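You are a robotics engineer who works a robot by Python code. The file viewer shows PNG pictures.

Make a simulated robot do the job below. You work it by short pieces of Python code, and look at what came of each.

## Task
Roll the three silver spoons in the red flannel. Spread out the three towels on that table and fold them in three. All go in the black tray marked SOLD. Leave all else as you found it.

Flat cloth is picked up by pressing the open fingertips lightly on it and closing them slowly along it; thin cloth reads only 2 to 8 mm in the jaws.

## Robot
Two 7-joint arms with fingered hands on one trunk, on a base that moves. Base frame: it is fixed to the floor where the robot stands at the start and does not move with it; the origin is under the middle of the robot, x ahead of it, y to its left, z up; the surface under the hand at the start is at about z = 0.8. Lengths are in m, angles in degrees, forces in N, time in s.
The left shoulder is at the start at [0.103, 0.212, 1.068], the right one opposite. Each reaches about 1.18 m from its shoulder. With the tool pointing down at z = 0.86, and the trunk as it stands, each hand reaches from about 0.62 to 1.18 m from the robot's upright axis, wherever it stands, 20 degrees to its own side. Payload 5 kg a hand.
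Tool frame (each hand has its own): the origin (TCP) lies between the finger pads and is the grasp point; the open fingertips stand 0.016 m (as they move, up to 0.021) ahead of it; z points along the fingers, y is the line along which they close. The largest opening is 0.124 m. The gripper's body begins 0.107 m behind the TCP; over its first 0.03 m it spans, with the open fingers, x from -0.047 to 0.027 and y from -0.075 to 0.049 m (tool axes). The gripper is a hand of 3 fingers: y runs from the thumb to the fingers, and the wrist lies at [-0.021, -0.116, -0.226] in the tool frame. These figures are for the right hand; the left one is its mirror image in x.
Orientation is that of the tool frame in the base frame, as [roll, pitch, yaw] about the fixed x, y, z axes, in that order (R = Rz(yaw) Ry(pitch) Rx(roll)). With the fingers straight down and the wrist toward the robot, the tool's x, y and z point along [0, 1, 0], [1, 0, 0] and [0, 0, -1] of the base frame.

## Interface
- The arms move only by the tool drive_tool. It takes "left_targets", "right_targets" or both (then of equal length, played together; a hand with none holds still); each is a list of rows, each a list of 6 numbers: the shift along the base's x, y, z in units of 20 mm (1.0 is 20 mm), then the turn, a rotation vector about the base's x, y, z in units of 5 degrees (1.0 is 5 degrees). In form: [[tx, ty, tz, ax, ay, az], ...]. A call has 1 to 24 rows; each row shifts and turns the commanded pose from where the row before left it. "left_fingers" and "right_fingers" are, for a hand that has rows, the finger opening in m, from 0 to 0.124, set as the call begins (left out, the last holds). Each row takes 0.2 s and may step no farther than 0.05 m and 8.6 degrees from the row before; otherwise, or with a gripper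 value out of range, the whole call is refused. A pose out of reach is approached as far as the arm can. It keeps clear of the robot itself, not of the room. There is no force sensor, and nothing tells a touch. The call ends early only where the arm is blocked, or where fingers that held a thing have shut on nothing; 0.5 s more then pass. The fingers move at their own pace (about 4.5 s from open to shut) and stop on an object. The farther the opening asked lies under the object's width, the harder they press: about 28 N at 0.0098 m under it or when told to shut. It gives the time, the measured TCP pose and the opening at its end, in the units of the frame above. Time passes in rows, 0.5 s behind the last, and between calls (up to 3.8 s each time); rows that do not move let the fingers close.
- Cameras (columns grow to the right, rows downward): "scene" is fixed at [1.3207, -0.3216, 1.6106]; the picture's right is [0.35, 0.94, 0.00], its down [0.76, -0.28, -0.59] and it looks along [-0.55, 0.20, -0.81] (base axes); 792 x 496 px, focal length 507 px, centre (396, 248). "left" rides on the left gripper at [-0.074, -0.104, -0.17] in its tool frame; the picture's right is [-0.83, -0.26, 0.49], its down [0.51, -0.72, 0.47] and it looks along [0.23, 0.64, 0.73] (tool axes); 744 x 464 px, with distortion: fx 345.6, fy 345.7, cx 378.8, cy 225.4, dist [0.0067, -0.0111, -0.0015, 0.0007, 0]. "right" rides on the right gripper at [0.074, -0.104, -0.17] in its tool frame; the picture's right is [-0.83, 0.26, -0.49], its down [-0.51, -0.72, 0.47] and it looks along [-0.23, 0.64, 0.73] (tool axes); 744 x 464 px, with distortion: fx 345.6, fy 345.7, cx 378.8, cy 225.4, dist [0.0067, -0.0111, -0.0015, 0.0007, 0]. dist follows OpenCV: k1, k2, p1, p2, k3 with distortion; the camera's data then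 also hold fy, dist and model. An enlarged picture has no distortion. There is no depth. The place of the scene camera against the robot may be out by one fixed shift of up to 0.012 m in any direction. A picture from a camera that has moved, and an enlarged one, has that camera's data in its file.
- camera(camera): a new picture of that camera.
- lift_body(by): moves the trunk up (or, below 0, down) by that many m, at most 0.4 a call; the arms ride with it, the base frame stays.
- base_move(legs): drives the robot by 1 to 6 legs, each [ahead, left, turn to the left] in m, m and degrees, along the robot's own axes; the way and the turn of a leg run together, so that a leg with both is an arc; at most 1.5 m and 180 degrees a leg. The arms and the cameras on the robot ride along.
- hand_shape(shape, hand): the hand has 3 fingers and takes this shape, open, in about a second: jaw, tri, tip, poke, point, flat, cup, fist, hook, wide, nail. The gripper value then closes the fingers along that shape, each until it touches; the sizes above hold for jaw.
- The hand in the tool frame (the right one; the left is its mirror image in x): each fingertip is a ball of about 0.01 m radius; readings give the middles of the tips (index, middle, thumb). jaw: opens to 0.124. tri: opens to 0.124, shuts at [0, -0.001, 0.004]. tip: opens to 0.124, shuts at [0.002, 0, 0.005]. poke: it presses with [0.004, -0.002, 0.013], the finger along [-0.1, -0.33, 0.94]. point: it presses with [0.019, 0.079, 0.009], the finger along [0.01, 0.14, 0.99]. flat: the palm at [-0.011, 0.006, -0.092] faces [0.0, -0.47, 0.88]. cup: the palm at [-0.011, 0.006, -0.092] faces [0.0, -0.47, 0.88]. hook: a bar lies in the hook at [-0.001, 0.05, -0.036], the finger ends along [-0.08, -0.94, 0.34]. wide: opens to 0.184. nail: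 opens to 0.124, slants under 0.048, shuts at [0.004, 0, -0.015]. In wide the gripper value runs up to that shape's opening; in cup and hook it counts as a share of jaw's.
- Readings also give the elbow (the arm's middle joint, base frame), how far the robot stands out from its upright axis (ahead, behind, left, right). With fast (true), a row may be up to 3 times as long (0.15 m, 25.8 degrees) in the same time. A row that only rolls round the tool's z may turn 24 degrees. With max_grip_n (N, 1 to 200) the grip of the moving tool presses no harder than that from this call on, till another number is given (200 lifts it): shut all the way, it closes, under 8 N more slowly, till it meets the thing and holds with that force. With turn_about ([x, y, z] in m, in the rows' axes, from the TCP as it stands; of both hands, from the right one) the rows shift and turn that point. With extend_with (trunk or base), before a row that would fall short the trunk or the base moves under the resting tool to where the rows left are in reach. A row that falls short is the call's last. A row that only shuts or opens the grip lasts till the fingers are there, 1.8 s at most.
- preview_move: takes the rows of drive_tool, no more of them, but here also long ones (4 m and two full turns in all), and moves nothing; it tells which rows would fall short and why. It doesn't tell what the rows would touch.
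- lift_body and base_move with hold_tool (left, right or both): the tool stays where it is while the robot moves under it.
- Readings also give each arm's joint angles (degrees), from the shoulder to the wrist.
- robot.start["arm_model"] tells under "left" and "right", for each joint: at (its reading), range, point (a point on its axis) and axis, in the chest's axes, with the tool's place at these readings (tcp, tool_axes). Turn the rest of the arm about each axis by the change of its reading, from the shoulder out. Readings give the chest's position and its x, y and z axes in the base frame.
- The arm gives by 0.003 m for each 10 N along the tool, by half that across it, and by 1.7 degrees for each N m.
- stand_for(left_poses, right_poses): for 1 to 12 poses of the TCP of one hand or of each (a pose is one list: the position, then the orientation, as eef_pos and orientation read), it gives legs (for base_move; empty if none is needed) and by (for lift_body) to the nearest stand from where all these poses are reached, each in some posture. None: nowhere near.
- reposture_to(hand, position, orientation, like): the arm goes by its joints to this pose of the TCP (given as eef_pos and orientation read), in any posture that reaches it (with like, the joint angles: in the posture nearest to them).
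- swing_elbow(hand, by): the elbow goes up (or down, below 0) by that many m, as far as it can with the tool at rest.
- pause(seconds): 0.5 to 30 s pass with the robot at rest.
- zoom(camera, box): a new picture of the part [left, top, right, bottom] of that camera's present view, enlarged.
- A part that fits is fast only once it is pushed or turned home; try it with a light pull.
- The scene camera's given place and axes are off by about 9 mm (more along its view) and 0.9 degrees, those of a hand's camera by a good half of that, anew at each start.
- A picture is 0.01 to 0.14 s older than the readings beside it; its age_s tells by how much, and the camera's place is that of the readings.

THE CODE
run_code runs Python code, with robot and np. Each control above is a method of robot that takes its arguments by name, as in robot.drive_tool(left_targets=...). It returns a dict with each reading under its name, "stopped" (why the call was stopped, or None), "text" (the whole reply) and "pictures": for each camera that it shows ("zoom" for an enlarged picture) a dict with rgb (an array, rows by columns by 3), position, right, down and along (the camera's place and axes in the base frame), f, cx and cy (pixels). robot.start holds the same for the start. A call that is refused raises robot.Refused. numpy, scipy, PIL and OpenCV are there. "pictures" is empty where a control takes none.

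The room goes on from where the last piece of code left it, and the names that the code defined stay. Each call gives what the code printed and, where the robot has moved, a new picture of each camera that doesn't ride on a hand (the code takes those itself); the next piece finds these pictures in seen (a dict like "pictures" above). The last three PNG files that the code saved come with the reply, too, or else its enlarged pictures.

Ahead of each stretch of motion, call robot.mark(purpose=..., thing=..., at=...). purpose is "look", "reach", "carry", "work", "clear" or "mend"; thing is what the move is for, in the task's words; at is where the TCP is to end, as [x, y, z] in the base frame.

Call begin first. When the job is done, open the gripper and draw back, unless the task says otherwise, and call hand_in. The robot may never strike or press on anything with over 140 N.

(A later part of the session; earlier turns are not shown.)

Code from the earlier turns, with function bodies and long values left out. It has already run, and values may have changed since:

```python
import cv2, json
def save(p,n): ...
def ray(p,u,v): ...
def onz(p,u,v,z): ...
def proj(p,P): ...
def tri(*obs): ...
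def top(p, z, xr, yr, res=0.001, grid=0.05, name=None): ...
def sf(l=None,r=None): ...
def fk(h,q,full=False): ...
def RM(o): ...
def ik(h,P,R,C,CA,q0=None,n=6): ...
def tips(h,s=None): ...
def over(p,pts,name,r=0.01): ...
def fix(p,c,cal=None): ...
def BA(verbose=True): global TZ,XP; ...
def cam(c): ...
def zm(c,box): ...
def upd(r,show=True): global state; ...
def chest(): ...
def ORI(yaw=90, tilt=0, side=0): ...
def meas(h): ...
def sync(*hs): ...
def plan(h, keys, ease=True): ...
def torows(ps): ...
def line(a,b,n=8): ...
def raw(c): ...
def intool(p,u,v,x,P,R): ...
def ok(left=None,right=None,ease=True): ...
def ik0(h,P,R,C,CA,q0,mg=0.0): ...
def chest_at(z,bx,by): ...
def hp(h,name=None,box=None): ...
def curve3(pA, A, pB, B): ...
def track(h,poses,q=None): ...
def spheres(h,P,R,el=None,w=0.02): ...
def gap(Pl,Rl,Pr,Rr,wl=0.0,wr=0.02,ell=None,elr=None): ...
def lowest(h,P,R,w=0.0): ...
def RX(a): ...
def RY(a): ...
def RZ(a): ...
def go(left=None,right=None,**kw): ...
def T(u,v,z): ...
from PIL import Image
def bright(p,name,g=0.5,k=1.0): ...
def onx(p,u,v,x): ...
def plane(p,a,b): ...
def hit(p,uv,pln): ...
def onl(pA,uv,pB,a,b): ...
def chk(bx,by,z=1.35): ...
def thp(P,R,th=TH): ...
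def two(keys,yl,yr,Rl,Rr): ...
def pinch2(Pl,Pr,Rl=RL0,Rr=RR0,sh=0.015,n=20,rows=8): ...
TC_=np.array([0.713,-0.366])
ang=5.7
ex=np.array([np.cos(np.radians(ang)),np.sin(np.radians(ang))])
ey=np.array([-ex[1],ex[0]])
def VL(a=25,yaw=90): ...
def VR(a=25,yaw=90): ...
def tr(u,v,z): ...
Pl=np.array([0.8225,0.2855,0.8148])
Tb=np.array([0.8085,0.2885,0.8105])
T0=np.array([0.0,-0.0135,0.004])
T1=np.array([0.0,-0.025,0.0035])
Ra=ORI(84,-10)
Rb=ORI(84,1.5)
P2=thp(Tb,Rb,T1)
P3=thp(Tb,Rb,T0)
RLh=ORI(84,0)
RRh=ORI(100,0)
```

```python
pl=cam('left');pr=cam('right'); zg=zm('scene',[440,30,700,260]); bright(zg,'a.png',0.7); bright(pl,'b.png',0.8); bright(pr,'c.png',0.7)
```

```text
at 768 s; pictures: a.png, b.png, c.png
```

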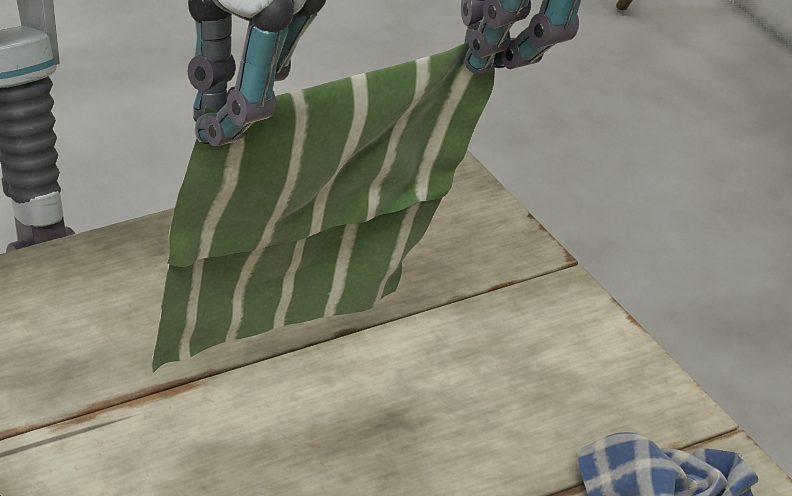

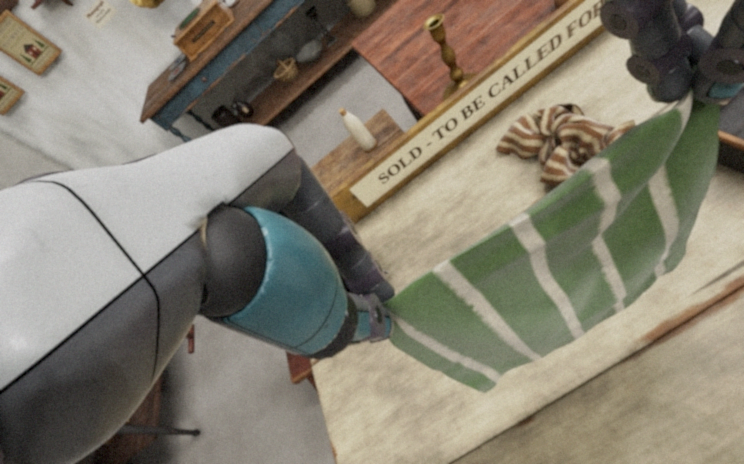

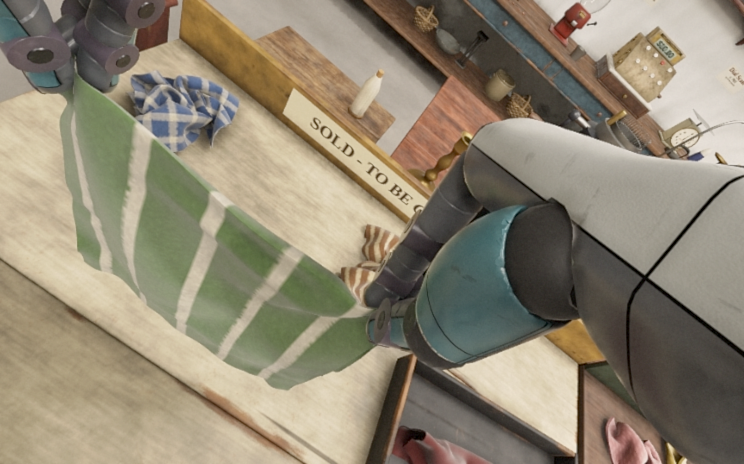

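```python
pl=cam('left');pr=cam('right'); zg0=zm('scene',[440,30,700,260]); bright(zg0,'a.png',0.7); P0l=meas('left')[0]; P0r=meas('right')[0]
RLt=RZ(ang-2)@RLh; RRt=RZ(ang-2)@RRh
Lk=[(12,[0.765,0.0,1.14],RZ(2)@RLh),(24,tr(0.06,0.102,1.125),RLt),(30,tr(0.062,0.102,1.115),RLt)]
Rk=[(12,[0.779,-0.204,1.144],RZ(2)@RRh),(24,tr(0.06,-0.102,1.129),RRt),(30,tr(0.062,-0.102,1.119),RRt)]
# keep the span constant along the way
a=plan('left',Lk);b=plan('right',Rk); print([round(float(np.linalg.norm(p[0]-q[0])),3) for p,q in zip(a,b)][::3])
track('left',[(k[1],k[2]) for k in Lk]+[(tr(-0.068,0.102,0.94),RLt),(tr(0.04,0.102,0.85),RY(30)@RLt)]); track('right',[(k[1],k[2]) for k in Rk]+[(tr(-0.068,-0.102,0.94),RRt),(tr(0.04,-0.102,0.85),RY(30)@RRt)]);
print(ok(Lk+[(40,tr(-0.068,0.102,0.94),RLt),(50,tr(0.04,0.102,0.85),RY(30)@RLt)],Rk+[(40,tr(-0.068,-0.102,0.94),RRt),(50,tr(0.04,-0.102,0.85),RY(30)@RRt)]))
```

```text
[0.204, 0.204, 0.204, 0.204, 0.205, 0.204, 0.204, 0.204, 0.204, 0.204, 0.204]
left [0.765 0.    1.14 ] 0.0 [100  36 -82 125  53 -92  82] [0.61 0.47 1.32]
left [ 0.763 -0.259  1.125] 0.0 [100   4 -85 103  50 -98  92] [0.68 0.21 1.31]
left [ 0.765 -0.258  1.115] 0.0 [100   4 -86 102  49 -98  92] [0.68 0.21 1.31]
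left [ 0.635 -0.271  0.94 ] 0.0 [  87    0  -99  110   35 -100  108] [0.66 0.18 1.2 ]
left [ 0.743 -0.261  0.85 ] 0.0 [ 79   1 -88  79  58 -84  77] [0.64 0.19 1.14]
right [ 0.779 -0.204  1.144] 0.0 [  54   41  -22  128   47 -103   33] [ 0.46 -0.51  1.08]
right [ 0.783 -0.462  1.129] 0.0 [ 35  52   8 114  60 -93   3] [ 0.33 -0.59  1.08]
right [ 0.785 -0.461  1.119] 0.0 [ 34  51   8 114  60 -92   3] [ 0.33 -0.59  1.08]
right [ 0.655 -0.474  0.94 ] 0.0 [  1  38  26 123  53 -81 -10] [ 0.15 -0.52  0.98]
right [ 0.763 -0.464  0.85 ] 0.0 [ 34  45 -10  90  54 -95  -3] [ 0.35 -0.54  1.03]
True
at 768 s; pictures: scene, a.png
```

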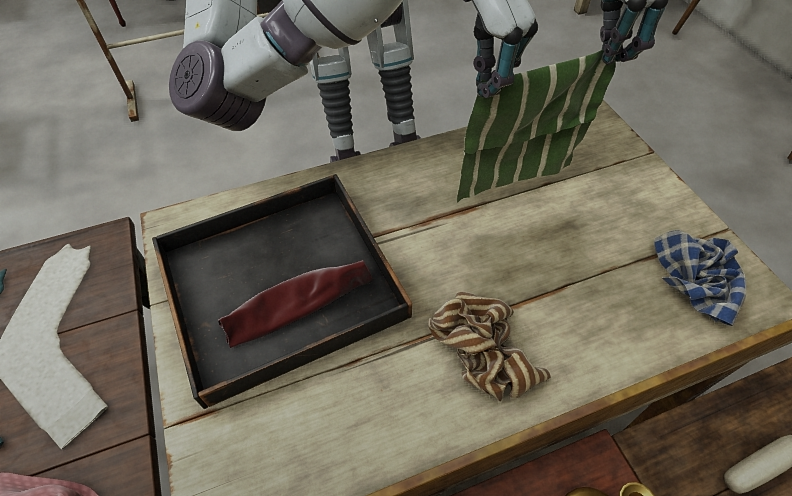

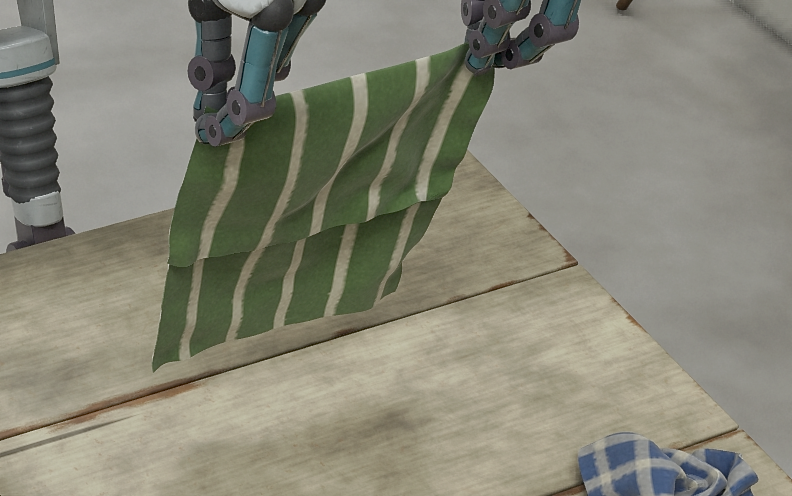

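```python
robot.mark(purpose='carry',thing='green towel to the black tray',at=tr(0.06,0,1.13).round(3).tolist())
Lk=[(11,[0.765,0.0,1.145],RZ(2)@RLh),(20,tr(0.058,0.135,1.143),RLt),(26,tr(0.06,0.102,1.125),RLt)]
Rk=[(11,[0.779,-0.204,1.149],RZ(2)@RRh),(20,tr(0.058,-0.069,1.147),RRt),(26,tr(0.06,-0.102,1.129),RRt)]
go(left=Lk,right=Rk)
```

```text
t 774.3 stopped None
  left [0.7611, -0.259, 1.1257] [179.9, 0.1, 87.7] w 0.0 q [100, 4, -85, 103, 49, -98, 92] el [0.68, 0.21, 1.31]
  right [0.7813, -0.4611, 1.1302] [179.9, 0.0, 103.6] w 0.0 q [46, 82, -26, 114, 77, -63, 16] el [0.27, -0.68, 1.29]
   err left [-1.5 -0.5  0.7] [-0.1 -0.1  0. ] tips [[0.7674, -0.2649, 1.1195], [0.7659, -0.2448, 1.1212], [0.7516, -0.2544, 1.1216]]
   err right [-1.5  0.4  1.2] [ 0.  -0.1 -0.1] tips [[0.7855, -0.4564, 1.1248], [0.7887, -0.476, 1.126], [0.7713, -0.4678, 1.1268]]
at 774 s; pictures: scene
```

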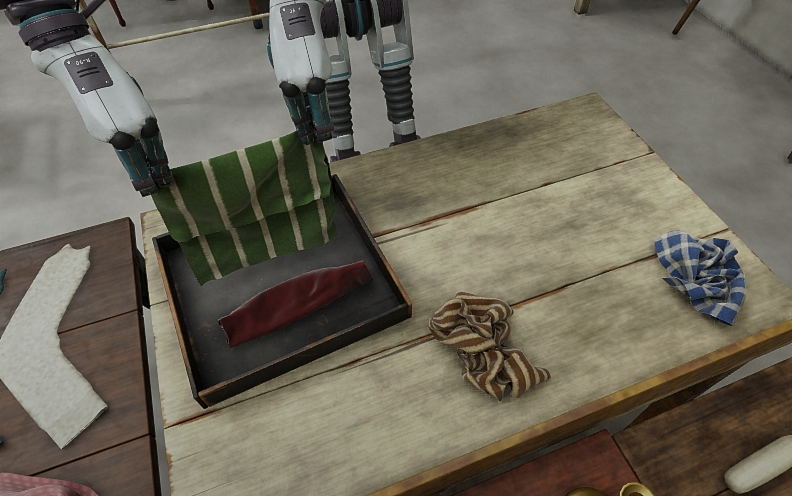

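```python
pl=cam('left');pr=cam('right'); zg=zm('scene',[130,110,430,380]); bright(zg,'a.png',0.7); bright(pl,'b.png',0.8); bright(pr,'c.png',0.7)
```

```text
at 775 s; pictures: a.png, b.png, c.png
```

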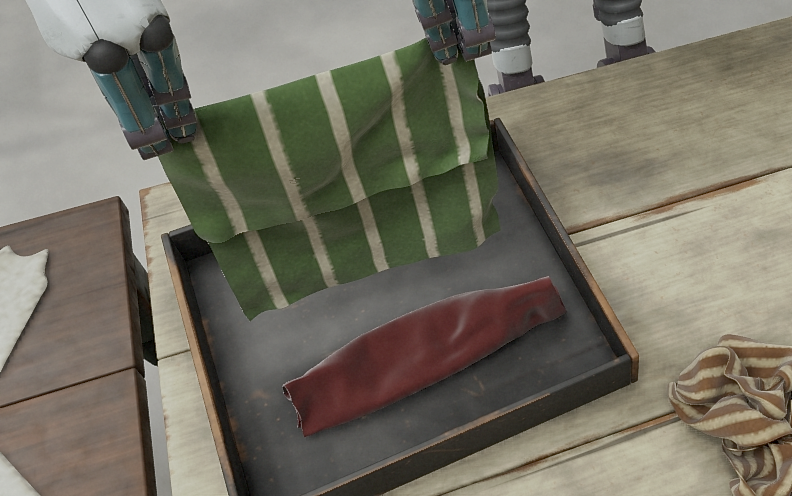

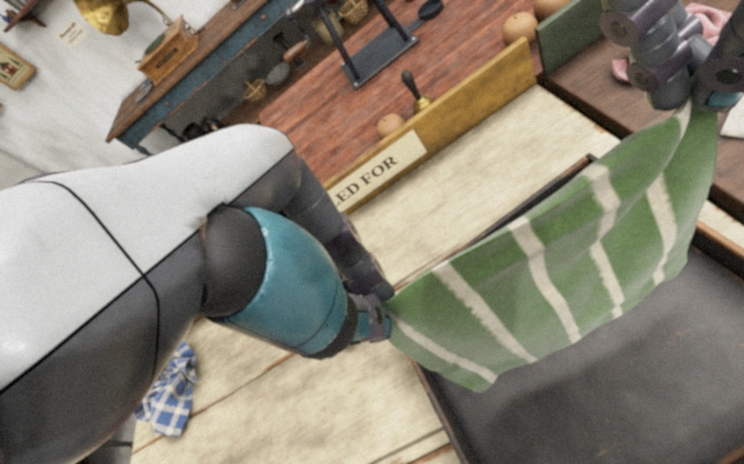

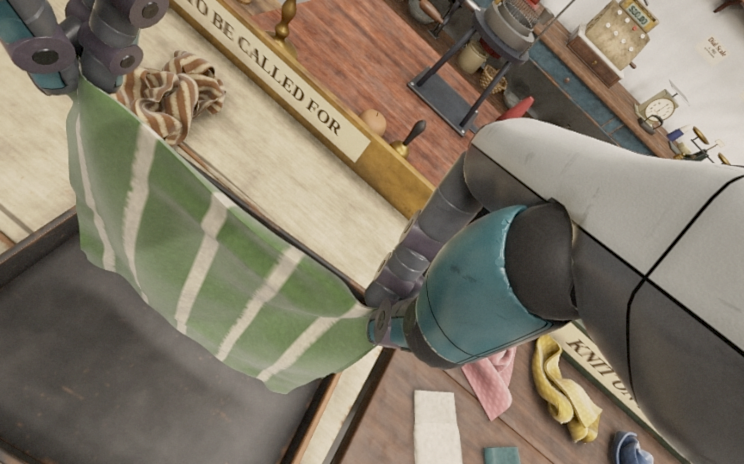

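```python
def moved(p,A0,B0,A1,B1):
    a=np.arctan2(*(A1-B1)[[1,0]])-np.arctan2(*(A0-B0)[[1,0]]); R=RZ(np.degrees(a)); c0=(A0+B0)/2; c1=(A1+B1)/2
    q=dict(p); q['position']=c1+R@(np.array(p['position'])-c0)
    for k in ('right','down','along'): q[k]=R@np.array(p[k])
    return q
def uvz(P): 
    d=np.array(P[:2])-TC_; return np.round([d@ex,d@ey,P[2]],3)
zg=zm('scene',[130,110,430,380]); z0=moved(zg0,P0l,P0r,meas('left')[0],meas('right')[0])
for n,a,b in (('A R',(154,372),(249,320)),('A s5',(184,358),(283,305)),('A s4',(234,339),(331,285)),('A s3',(279,326),(382,269)),('A s2',(330,316),(433,256)),('A s1',(378,298),(480,243)),('B R',(168,264),(204,240)),('B s4',(266,247),(302,219)),('B s3',(314,234),(358,202)),('B s2',(371,218),(415,183)),('B L',(441,197),(487,158))):
    X,e=tri((z0,*a),(zg,*b)); print(n,uvz(X),e)
print('hands',uvz(meas('left')[0]),uvz(meas('right')[0]))
ps=cam('scene')
print('roll near edge',[uvz(onz(zg,u,v,0.825)).tolist() for u,v in ((283,385),(340,347),(400,317),(470,293),(548,277))])
print('rim',[uvz(onz(zg,u,v,0.853)).tolist() for u,v in ((166,236),(498,120),(636,356))])
```

```text
A R [ 0.049 -0.126  0.87 ] [0.0022, 0.0022]
A s5 [ 0.044 -0.094  0.868] [0.0014, 0.0014]
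A s4 [ 0.046 -0.047  0.874] [0.001, 0.001]
A s3 [0.042 0.002 0.866] [0.0002, 0.0002]
A s2 [0.048 0.052 0.865] [0.0001, 0.0001]
A s1 [0.053 0.098 0.871] [0.0031, 0.0031]
B R [ 0.046 -0.124  0.99 ] [0.0007, 0.0007]
B s4 [ 0.06  -0.046  0.992] [0.0, 0.0]
B s3 [0.056 0.002 0.985] [0.0005, 0.0005]
B s2 [0.059 0.052 0.987] [0.0005, 0.0005]
B L [0.06  0.118 0.988] [0.0007, 0.0007]
hands [0.058 0.102 1.126] [ 0.059 -0.101  1.13 ]
roll near edge [[0.098, -0.12, 0.825], [0.081, -0.061, 0.825], [0.073, 0.002, 0.825], [0.077, 0.073, 0.825], [0.093, 0.151, 0.825]]
rim [[-0.102, -0.182, 0.853], [-0.106, 0.178, 0.853], [0.227, 0.183, 0.853]]
at 775 s; pictures: 1337_zoom.png
```

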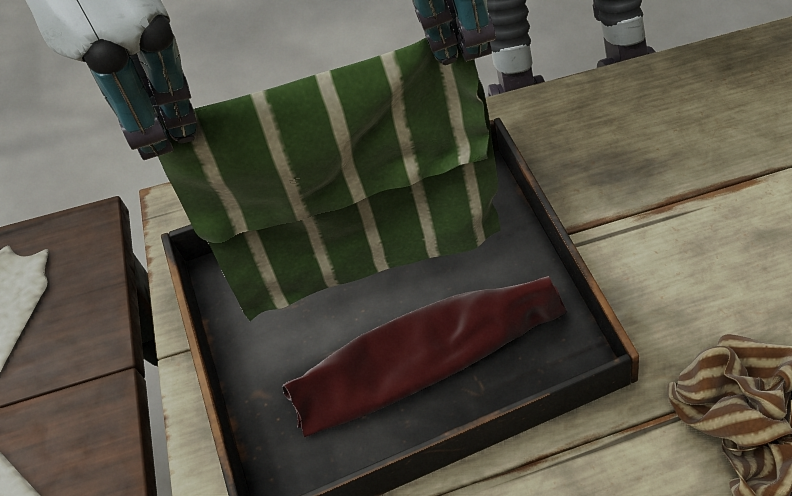

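```python
def trk(keys,hv=0.102,dz=0.004,Rl=None,Rr=None):
    Rl=RLt if Rl is None else Rl; Rr=RRt if Rr is None else Rr
    L=[];R=[]
    for k in keys:
        n,u,z=k[:3]; a=k[3] if len(k)>3 else 0; Q=RZ(ang)@RY(a)@RZ(-ang)
        L.append((n,tr(u+0.001,hv,z),Q@Rl)); R.append((n,tr(u+0.001,-hv,z+dz),Q@Rr))
    return L,R
robot.mark(purpose='work',thing='green towel: lay the first third in the tray',at=tr(-0.066,0,0.965).round(3).tolist())
Lk,Rk=trk([(4,0.052,1.085),(7,0.03,1.058),(16,-0.062,0.968)])
go(left=Lk,right=Rk)
pl=cam('left');pr=cam('right'); zg=zm('scene',[140,130,400,330]); bright(zg,'a.png',0.6); bright(pl,'b.png',0.7); bright(pr,'c.png',0.6)
```

```text
t 778.4 stopped None
  left [0.641, -0.2712, 0.9682] [179.8, 0.1, 87.8] w 0.0 q [89, 0, -97, 111, 38, -101, 107] el [0.66, 0.18, 1.21]
  right [0.6616, -0.4731, 0.9726] [179.9, 0.0, 103.7] w 0.0 q [31, 101, -45, 124, 60, -26, 34] el [0.21, -0.68, 1.42]
   err left [-1.2 -0.6  0.2] [-0.1 -0.2  0.1] tips [[0.6473, -0.2771, 0.962], [0.6458, -0.257, 0.9637], [0.6315, -0.2666, 0.9641]]
   err right [-0.8  0.5  0.6] [ 0.  -0.1 -0. ] tips [[0.6658, -0.4684, 0.9672], [0.669, -0.488, 0.9684], [0.6516, -0.4799, 0.9692]]
at 779 s; pictures: scene, a.png, b.png, c.png
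```

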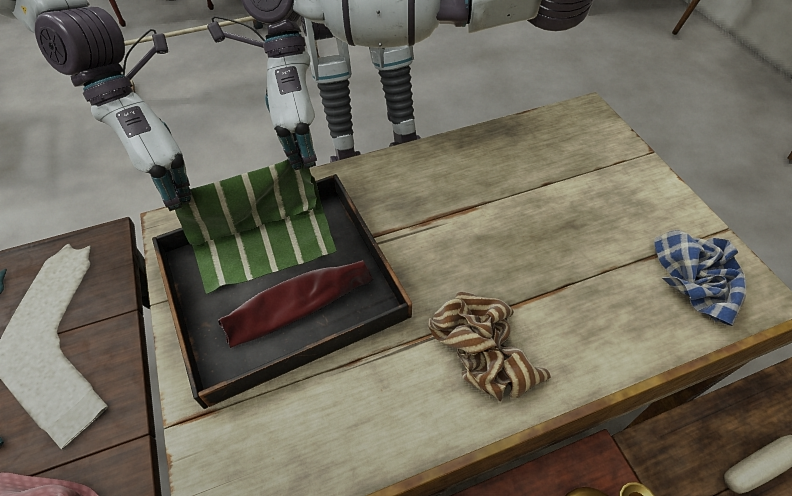

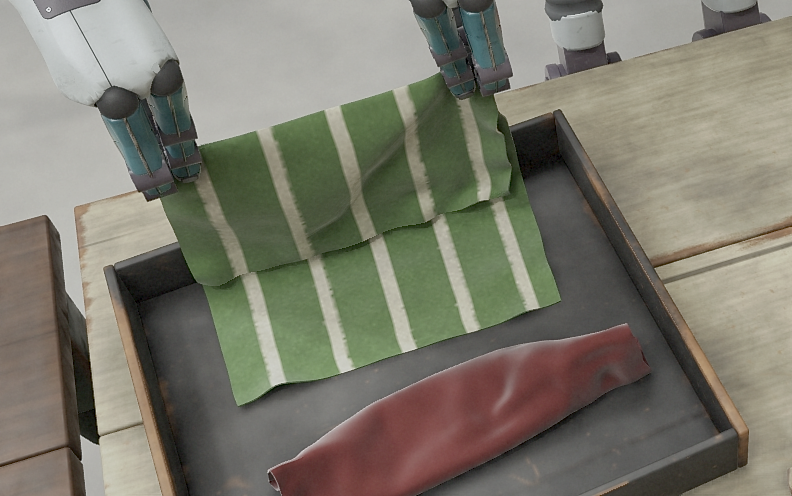

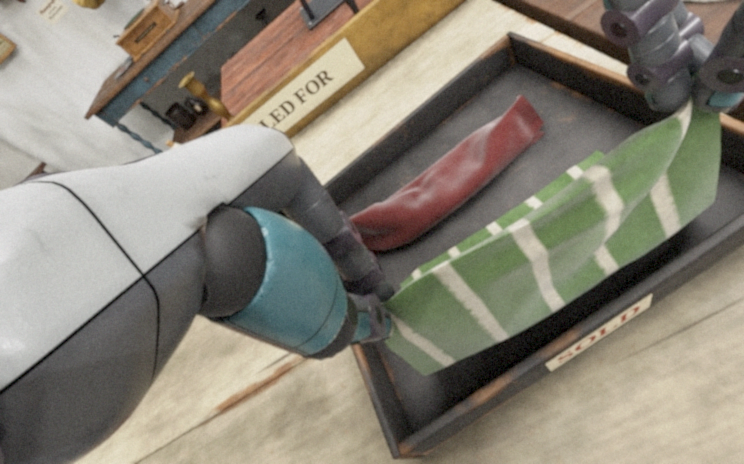

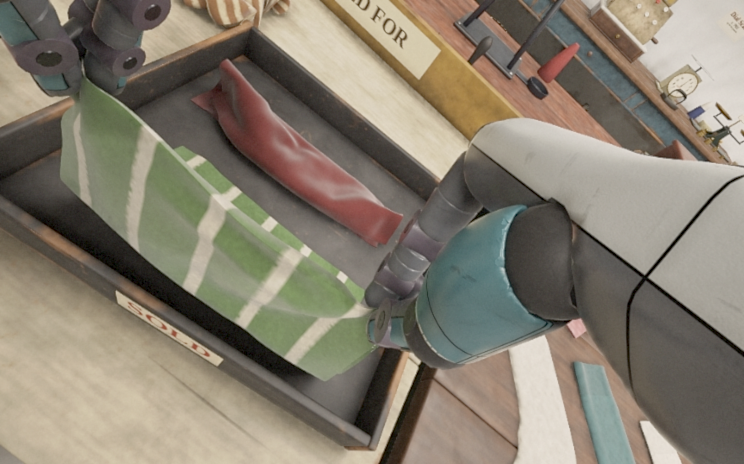

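```python
print('A edge',[uvz(onz(zg,u,v,0.814)).tolist() for u,v in ((239,404),(345,372),(407,351),(470,332),(560,300))])
def onu(p,u,v,U):
    o,d=ray(p,u,v); t=(U-(o[:2]-TC_)@ex)/(d[:2]@ex); return uvz(o+t*d)
print('B edge',[onu(zg,u,v,-0.06).tolist() for u,v in ((200,283),(305,260),(367,240),(427,221),(508,194))])
print('bend',[uvz(tri((pl,*a),(pr,*b))[0]).tolist() for a,b in (((500,338),(133,247)),((558,304),(190,290)),((607,272),(242,324)),((675,228),(293,360)))])
```

```text
A edge [[0.028, -0.128, 0.814], [0.035, -0.051, 0.814], [0.037, -0.004, 0.814], [0.041, 0.045, 0.814], [0.043, 0.117, 0.814]]
B edge [[-0.06, -0.124, 0.853], [-0.06, -0.049, 0.838], [-0.06, -0.001, 0.836], [-0.06, 0.047, 0.834], [-0.06, 0.115, 0.832]]
bend [[-0.076, 0.059, 0.841], [-0.077, 0.006, 0.837], [-0.071, -0.043, 0.818], [-0.079, -0.095, 0.841]]
at 779 s; pictures: none, as the robot has not moved
```

```python
robot.mark(purpose='work',thing='green towel: lay the other two thirds back over it',at=tr(0.034,0,0.85).round(3).tolist())
Lk,Rk=trk([(3,-0.068,0.950),(7,-0.042,0.932,8),(12,-0.002,0.892,22),(17,0.032,0.853,35)])
go(left=Lk,right=Rk)
pl=cam('left');pr=cam('right'); zg=zm('scene',[140,150,400,330]); bright(zg,'a.png',0.6); bright(pl,'b.png',0.7); bright(pr,'c.png',0.6)
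```

```text
t 782.6 stopped None
  left [0.7349, -0.2615, 0.8541] [-145.7, 4.4, 89.1] w 0.0 q [80, 3, -88, 79, 65, -81, 77] el [0.64, 0.2, 1.15]
  right [0.7551, -0.4636, 0.8593] [-145.4, -4.5, 102.2] w 0.0 q [50, 60, -42, 90, 70, -84, 7] el [0.37, -0.61, 1.15]
   err left [-0.8 -0.3  1.1] [ 0.2 -0.4  0. ] tips [[0.7372, -0.2673, 0.8458], [0.736, -0.2472, 0.8451], [0.7246, -0.2575, 0.8565]]
   err right [-0.9  0.6  2.3] [-0.  -0.2 -0.1] tips [[0.7567, -0.4578, 0.8519], [0.7591, -0.4788, 0.8525], [0.7451, -0.4703, 0.8626]]
at 783 s; pictures: scene, a.png, b.png, c.png
```

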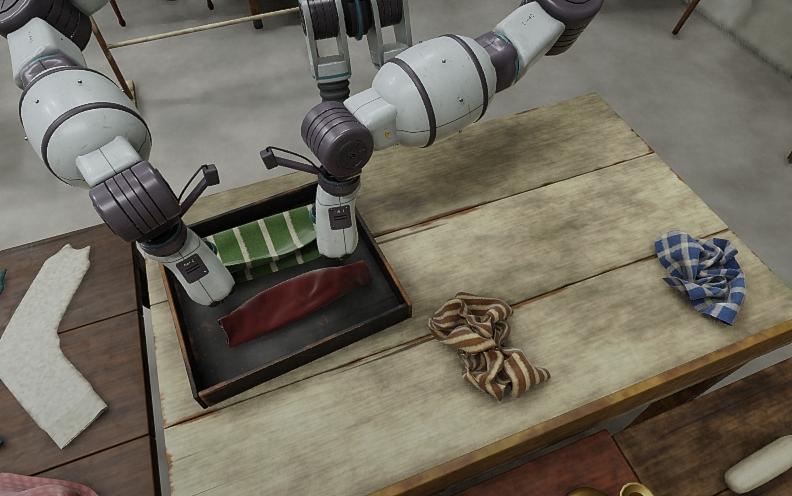

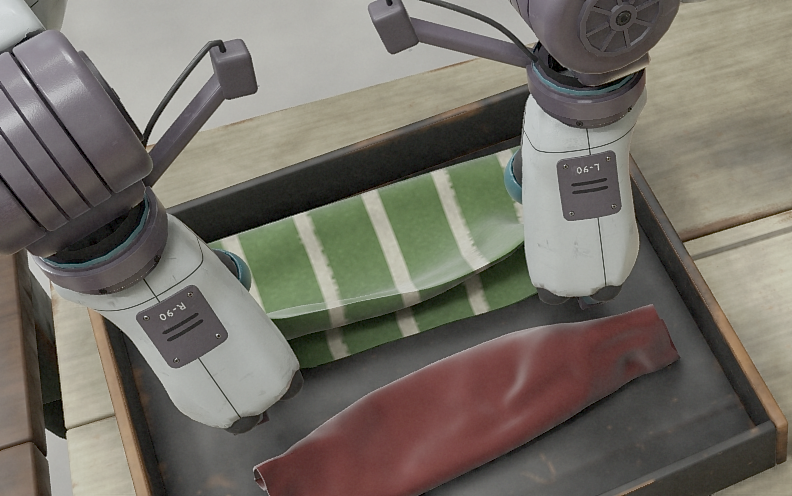

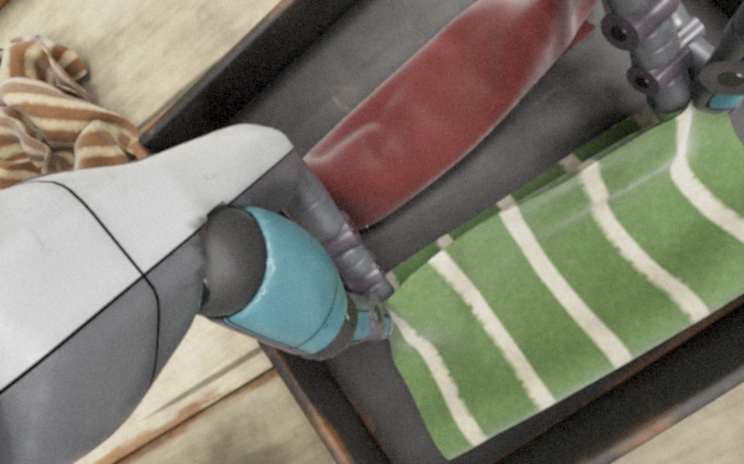

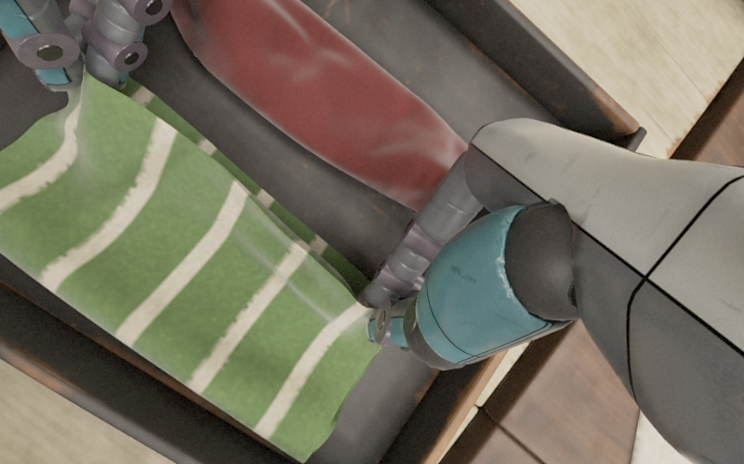

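```python
print('near crest',[uvz(tri((pl,*a),(pr,*b))[0]).tolist() for a,b in (((546,405),(48,284)),((622,364),(123,340)),((700,318),(195,390)))], uvz(onz(pl,448,460,0.82)),uvz(onz(pr,303,462,0.824)))
print('near crest scene',[uvz(onz(zg,u,v,0.825)).tolist() for u,v in ((228,238),(300,214),(370,192),(438,170),(510,150))])
print('A edge',[uvz(onz(zg,u,v,0.814)).tolist() for u,v in ((342,358),(411,335),(482,313))])
print('top crest',[uvz(tri((pl,*a),(pr,*b))[0]).tolist() for a,b in (((440,255),(167,123)),((508,205),(238,184)),((591,165),(301,245)))])
```

```text
near crest [[-0.075, 0.057, 0.831], [-0.08, 0.008, 0.826], [-0.085, -0.044, 0.819]] [-0.078  0.131  0.82 ] [-0.085 -0.128  0.824]
near crest scene [[-0.088, -0.093, 0.825], [-0.087, -0.042, 0.825], [-0.085, 0.008, 0.825], [-0.084, 0.059, 0.825], [-0.079, 0.112, 0.825]]
A edge [[0.035, -0.049, 0.814], [0.038, -0.002, 0.814], [0.041, 0.047, 0.814]]
top crest [[0.036, 0.052, 0.86], [0.034, 0.007, 0.857], [0.026, -0.041, 0.852]]
at 783 s; pictures: none, as the robot has not moved
```

```python
Lk,Rk=trk([(3,0.043,0.847,35)])
go(left=Lk,right=Rk)
robot.mark(purpose='clear',thing='green towel in the tray',at=tr(0.09,0,0.93).round(3).tolist())
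Lk,Rk=trk([(3,0.047,0.849,35),(7,0.075,0.86,33),(10,0.09,0.885,25),(14,0.09,0.94,15)])
go(left=Lk,right=Rk,lf=0.02,rf=0.02)
pl=cam('left');pr=cam('right'); zg=zm('scene',[140,150,400,330]); bright(zg,'a.png',0.6); bright(pl,'b.png',0.7); bright(pr,'c.png',0.6)
```

```text
t 783.7 stopped None
  left [0.7452, -0.2606, 0.8474] [-145.7, 4.4, 89.1] w 0.0 q [80, 2, -88, 77, 64, -80, 75] el [0.64, 0.2, 1.15]
  right [0.766, -0.463, 0.8527] [-145.3, -4.5, 102.2] w 0.0 q [51, 59, -43, 88, 69, -84, 6] el [0.38, -0.6, 1.14]
   err left [-1.5 -0.5  0.4] [ 0.2 -0.4  0. ] tips [[0.7475, -0.2664, 0.8391], [0.7463, -0.2463, 0.8384], [0.7349, -0.2566, 0.8498]]
   err right [-0.9  0.1  1.7] [-0.1 -0.1 -0.1] tips [[0.7676, -0.4572, 0.8453], [0.77, -0.4782, 0.8459], [0.756, -0.4697, 0.856]]
t 787.6 stopped None
  left [0.7922, -0.2554, 0.94] [-165.2, 1.9, 88.1] w 0.0205 q [89, 4, -90, 88, 52, -84, 84] el [0.66, 0.21, 1.21]
  right [0.8126, -0.4581, 0.9456] [-165.1, -2.0, 103.6] w 0.0209 q [48, 65, -35, 98, 68, -72, 9] el [0.34, -0.63, 1.18]
   err left [-1.2  0.1  0. ] [ 0.2 -0.1  0.1] tips [[0.8104, -0.265, 0.9306], [0.8103, -0.2399, 0.9293], [0.7708, -0.2543, 0.9413]]
   err right [-1.1  0.4  1.6] [-0.1  0.   0.2] tips [[0.8276, -0.4445, 0.9361], [0.8342, -0.4695, 0.9349], [0.7923, -0.463, 0.9481]]
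at 788 s; pictures: scene, a.png, b.png, c.png
```

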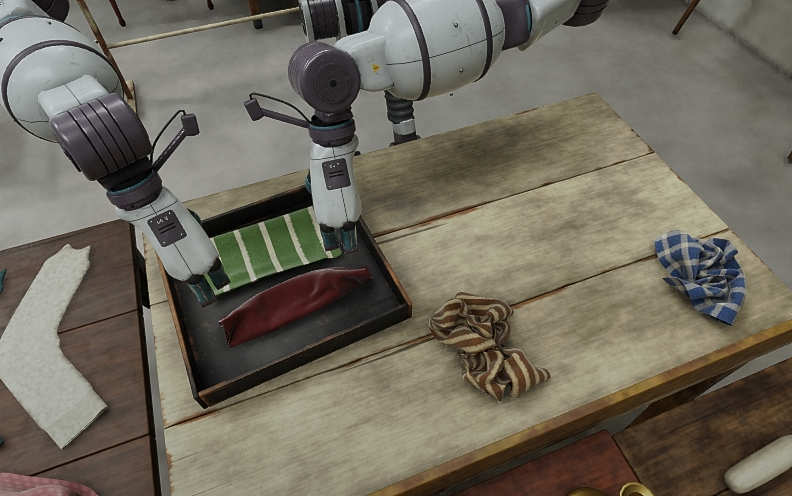

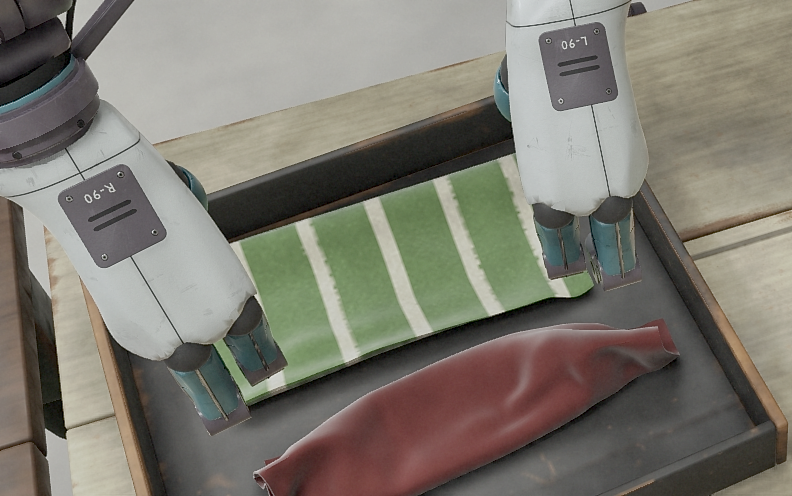

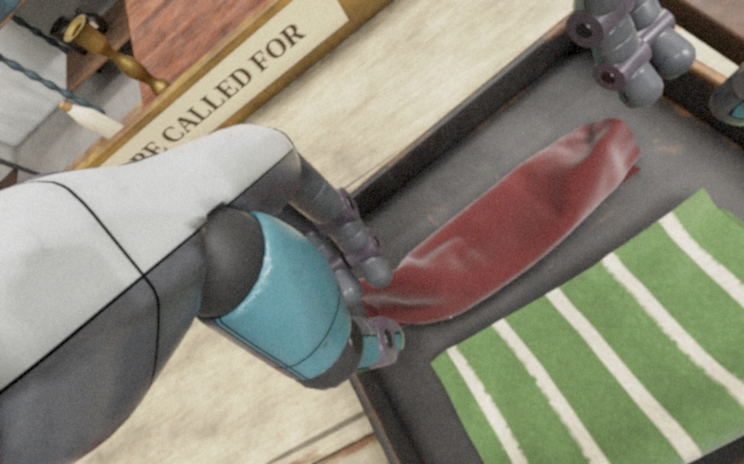

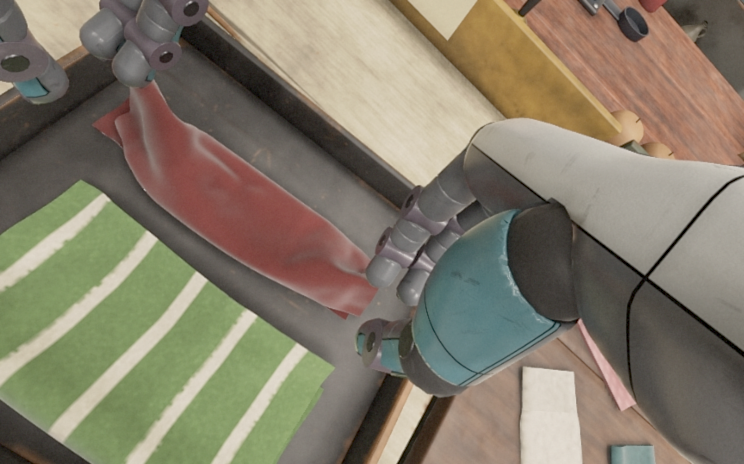

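```python
bright(zm('right',[70,60,260,240]),'a.png',0.6); zb=zm('scene',[415,280,565,410]); bright(zb,'b.png',0.75); top(zb,0.82,(0.87,1.14),(-0.17,0.06),0.0004,0.02,'c.png');
```

```text
at 788 s; pictures: a.png, b.png, c.png
```

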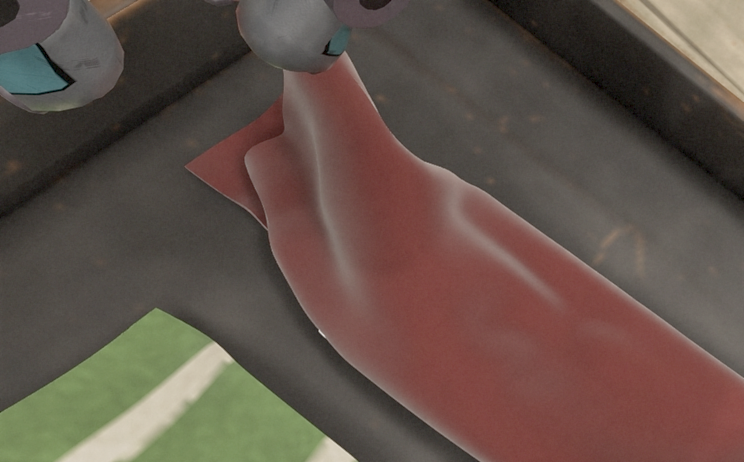

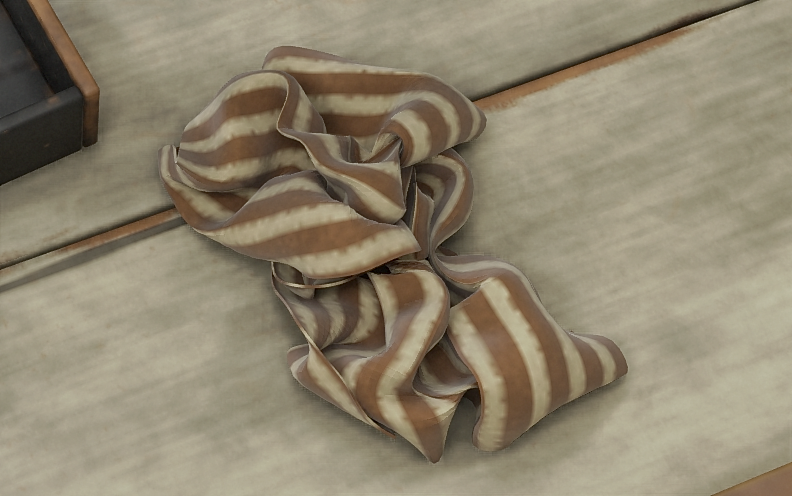

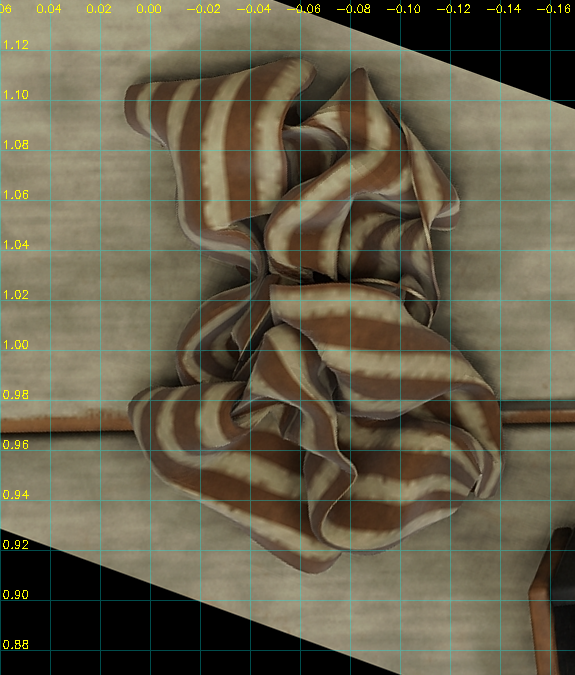

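```python
robot.mark(purpose='reach',thing='brown towel corner',at=[1.0,-0.04,0.9])
Lk=[(7,[0.85,-0.08,0.99],ORI(70,0)),(14,[0.96,0.08,0.96],ORI(45,0))]
Rk=[(7,[0.85,-0.32,0.99],ORI(112,0)),(14,[0.95,-0.17,0.96],ORI(130,0))]
go(left=Lk,right=Rk,lf=0.03,rf=0.03)
pl=cam('left');pr=cam('right'); bright(pl,'a.png',0.8); bright(pr,'b.png',0.8)
```

```text
t 791.0 stopped None
  left [0.9585, 0.0802, 0.9607] [179.9, -0.2, 45.1] w 0.0295 q [95, 39, -94, 89, 77, -42, 8] el [0.59, 0.49, 1.27]
  right [0.9487, -0.1701, 0.9611] [180.0, 0.3, 130.0] w 0.0293 q [62, 39, -45, 92, 60, -67, -5] el [0.5, -0.49, 1.1]
   err left [-1.5  0.2  0.7] [ 0.1 -0.2  0.1] tips [[0.9706, 0.0566, 0.9551], [0.9872, 0.0745, 0.9564], [0.9404, 0.0978, 0.958]]
   err right [-1.3 -0.1  1.1] [-0.2 -0.2 -0. ] tips [[0.9623, -0.148, 0.9562], [0.9777, -0.1663, 0.956], [0.9291, -0.1867, 0.9579]]
at 791 s; pictures: scene, a.png, b.png
```

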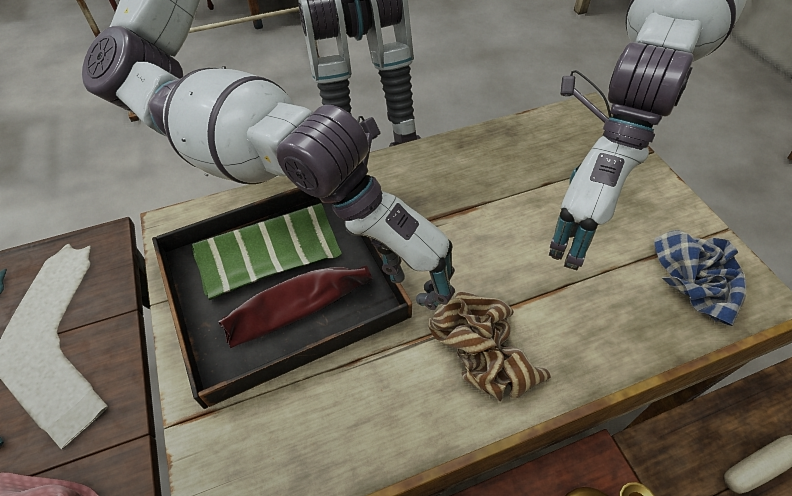

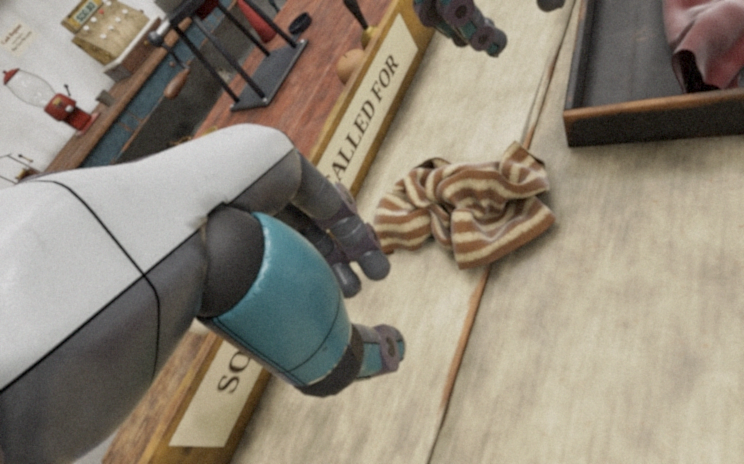

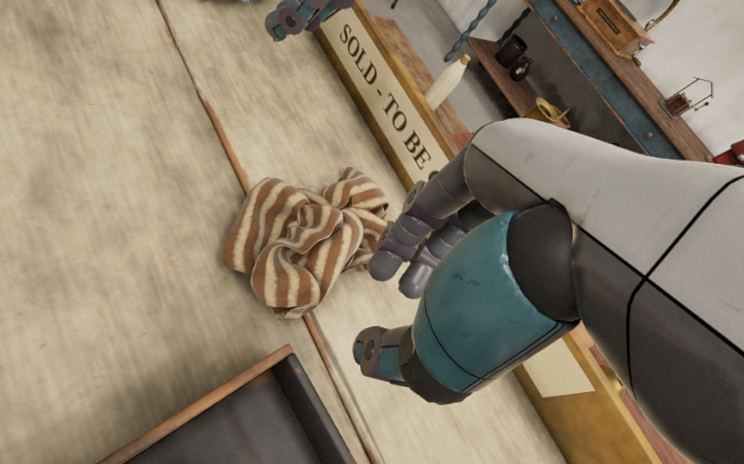

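```python
zl=zm('left',[365,130,565,280]); zr=zm('right',[210,155,410,330]); zb=zm('scene',[425,285,555,405]); bright(zl,'a.png',0.8); bright(zr,'b.png',0.8); bright(zb,'c.png',0.75)
```

```text
at 791 s; pictures: a.png, b.png, c.png
```

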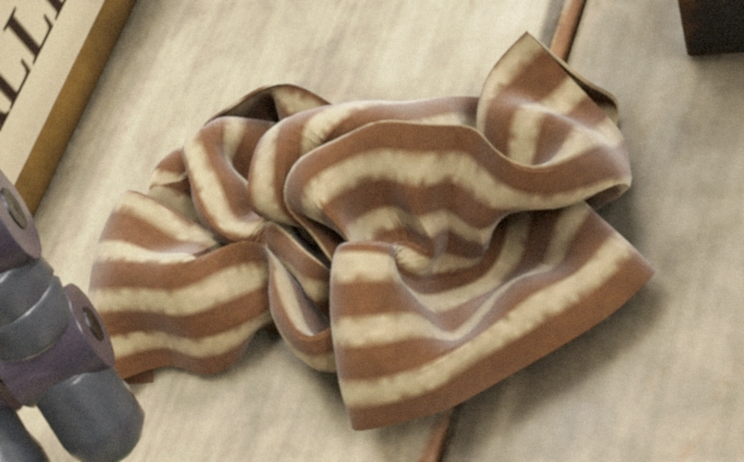

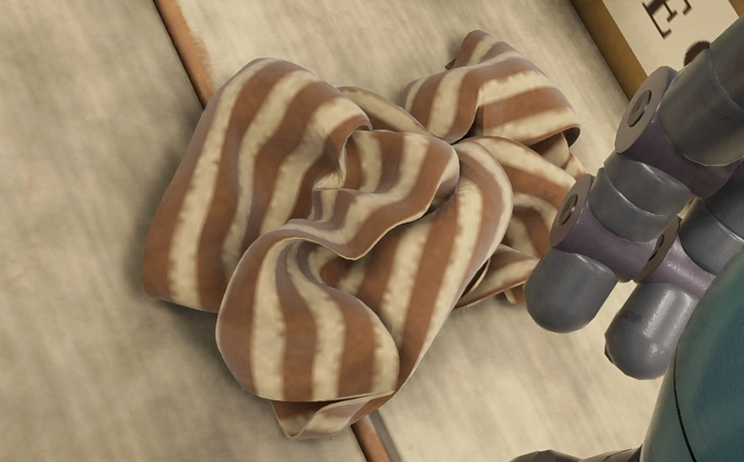

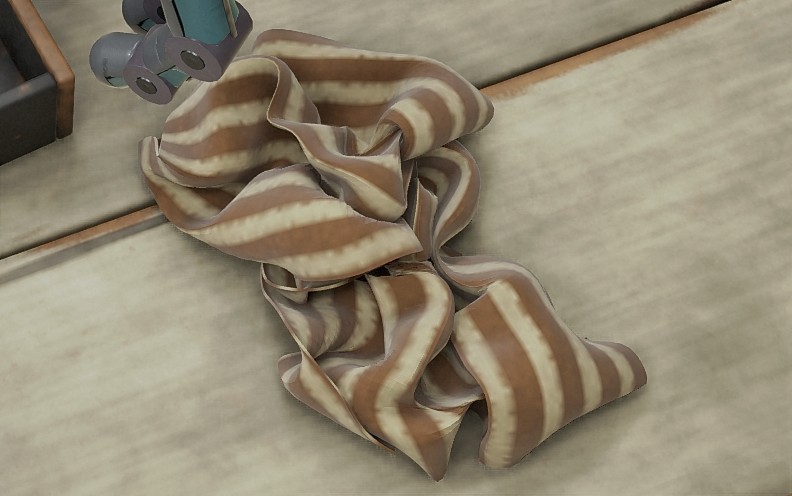

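```python
a=zm('scene',[465,360,525,405]); b=zm('scene',[510,355,560,400]); c=zm('scene',[422,300,472,345]); d=zm('right',[255,280,335,330]); e=zm('left',[485,135,555,195]); f=zm('left',[365,215,425,265])
def st(ps,name,g=0.75):
    ims=[cv2.resize((np.clip(p['rgb']/255.,0,1)**g*255).astype('uint8'),(744,462)) for p in ps]; Image.fromarray(np.vstack(ims)).save(name)
st([a,b],'a.png'); st([c,d],'b.png'); st([e,f],'c.png')
```

```text
at 791 s; pictures: a.png, b.png, c.png
```

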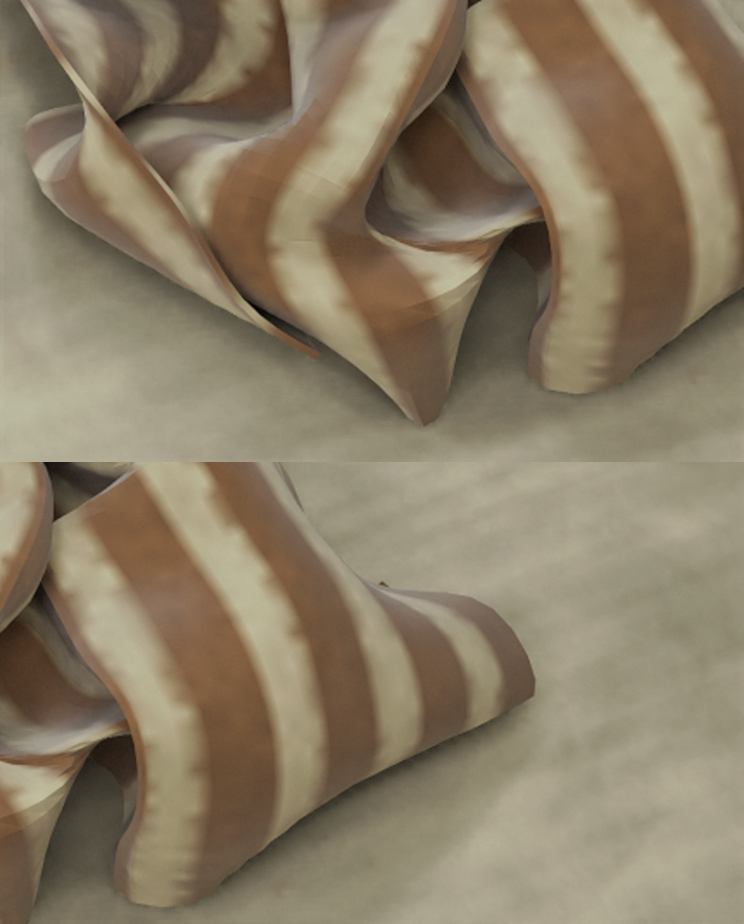

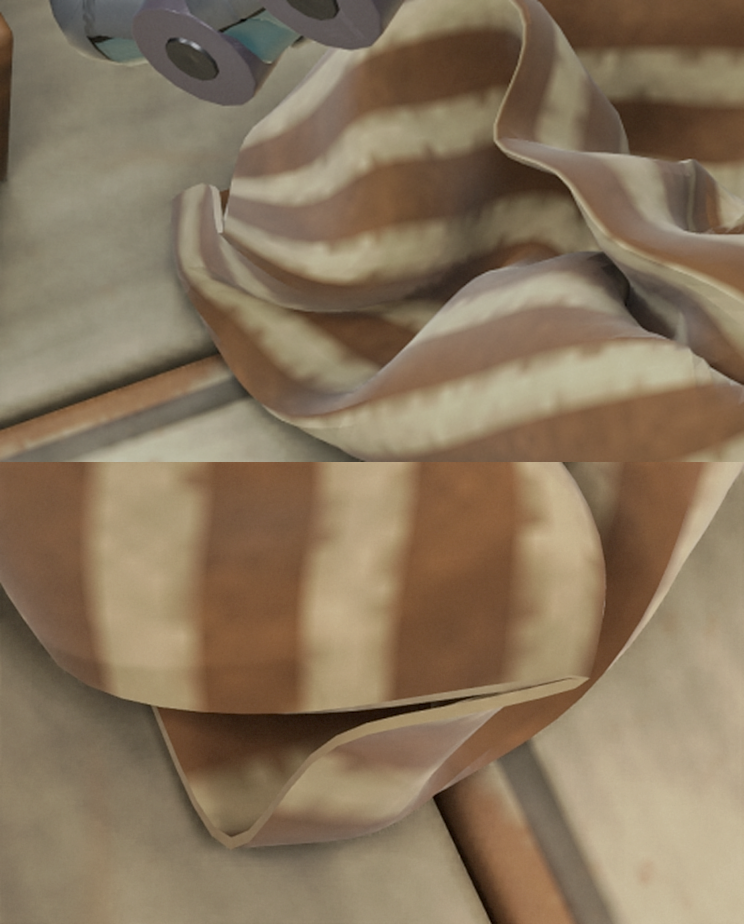

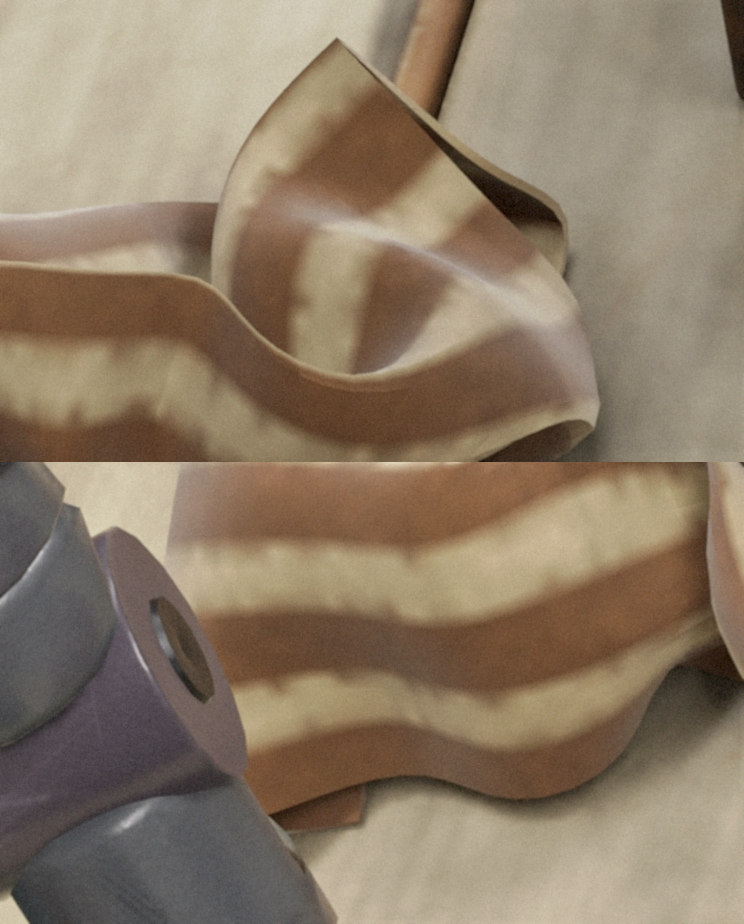

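```python
a=zm('right',[235,215,345,325]); b=zm('left',[455,135,565,225]); c=zm('scene',[428,286,498,336]); bright(a,'a.png',0.75); bright(b,'b.png',0.75); bright(c,'c.png',0.7)
```

```text
at 791 s; pictures: a.png, b.png, c.png
```

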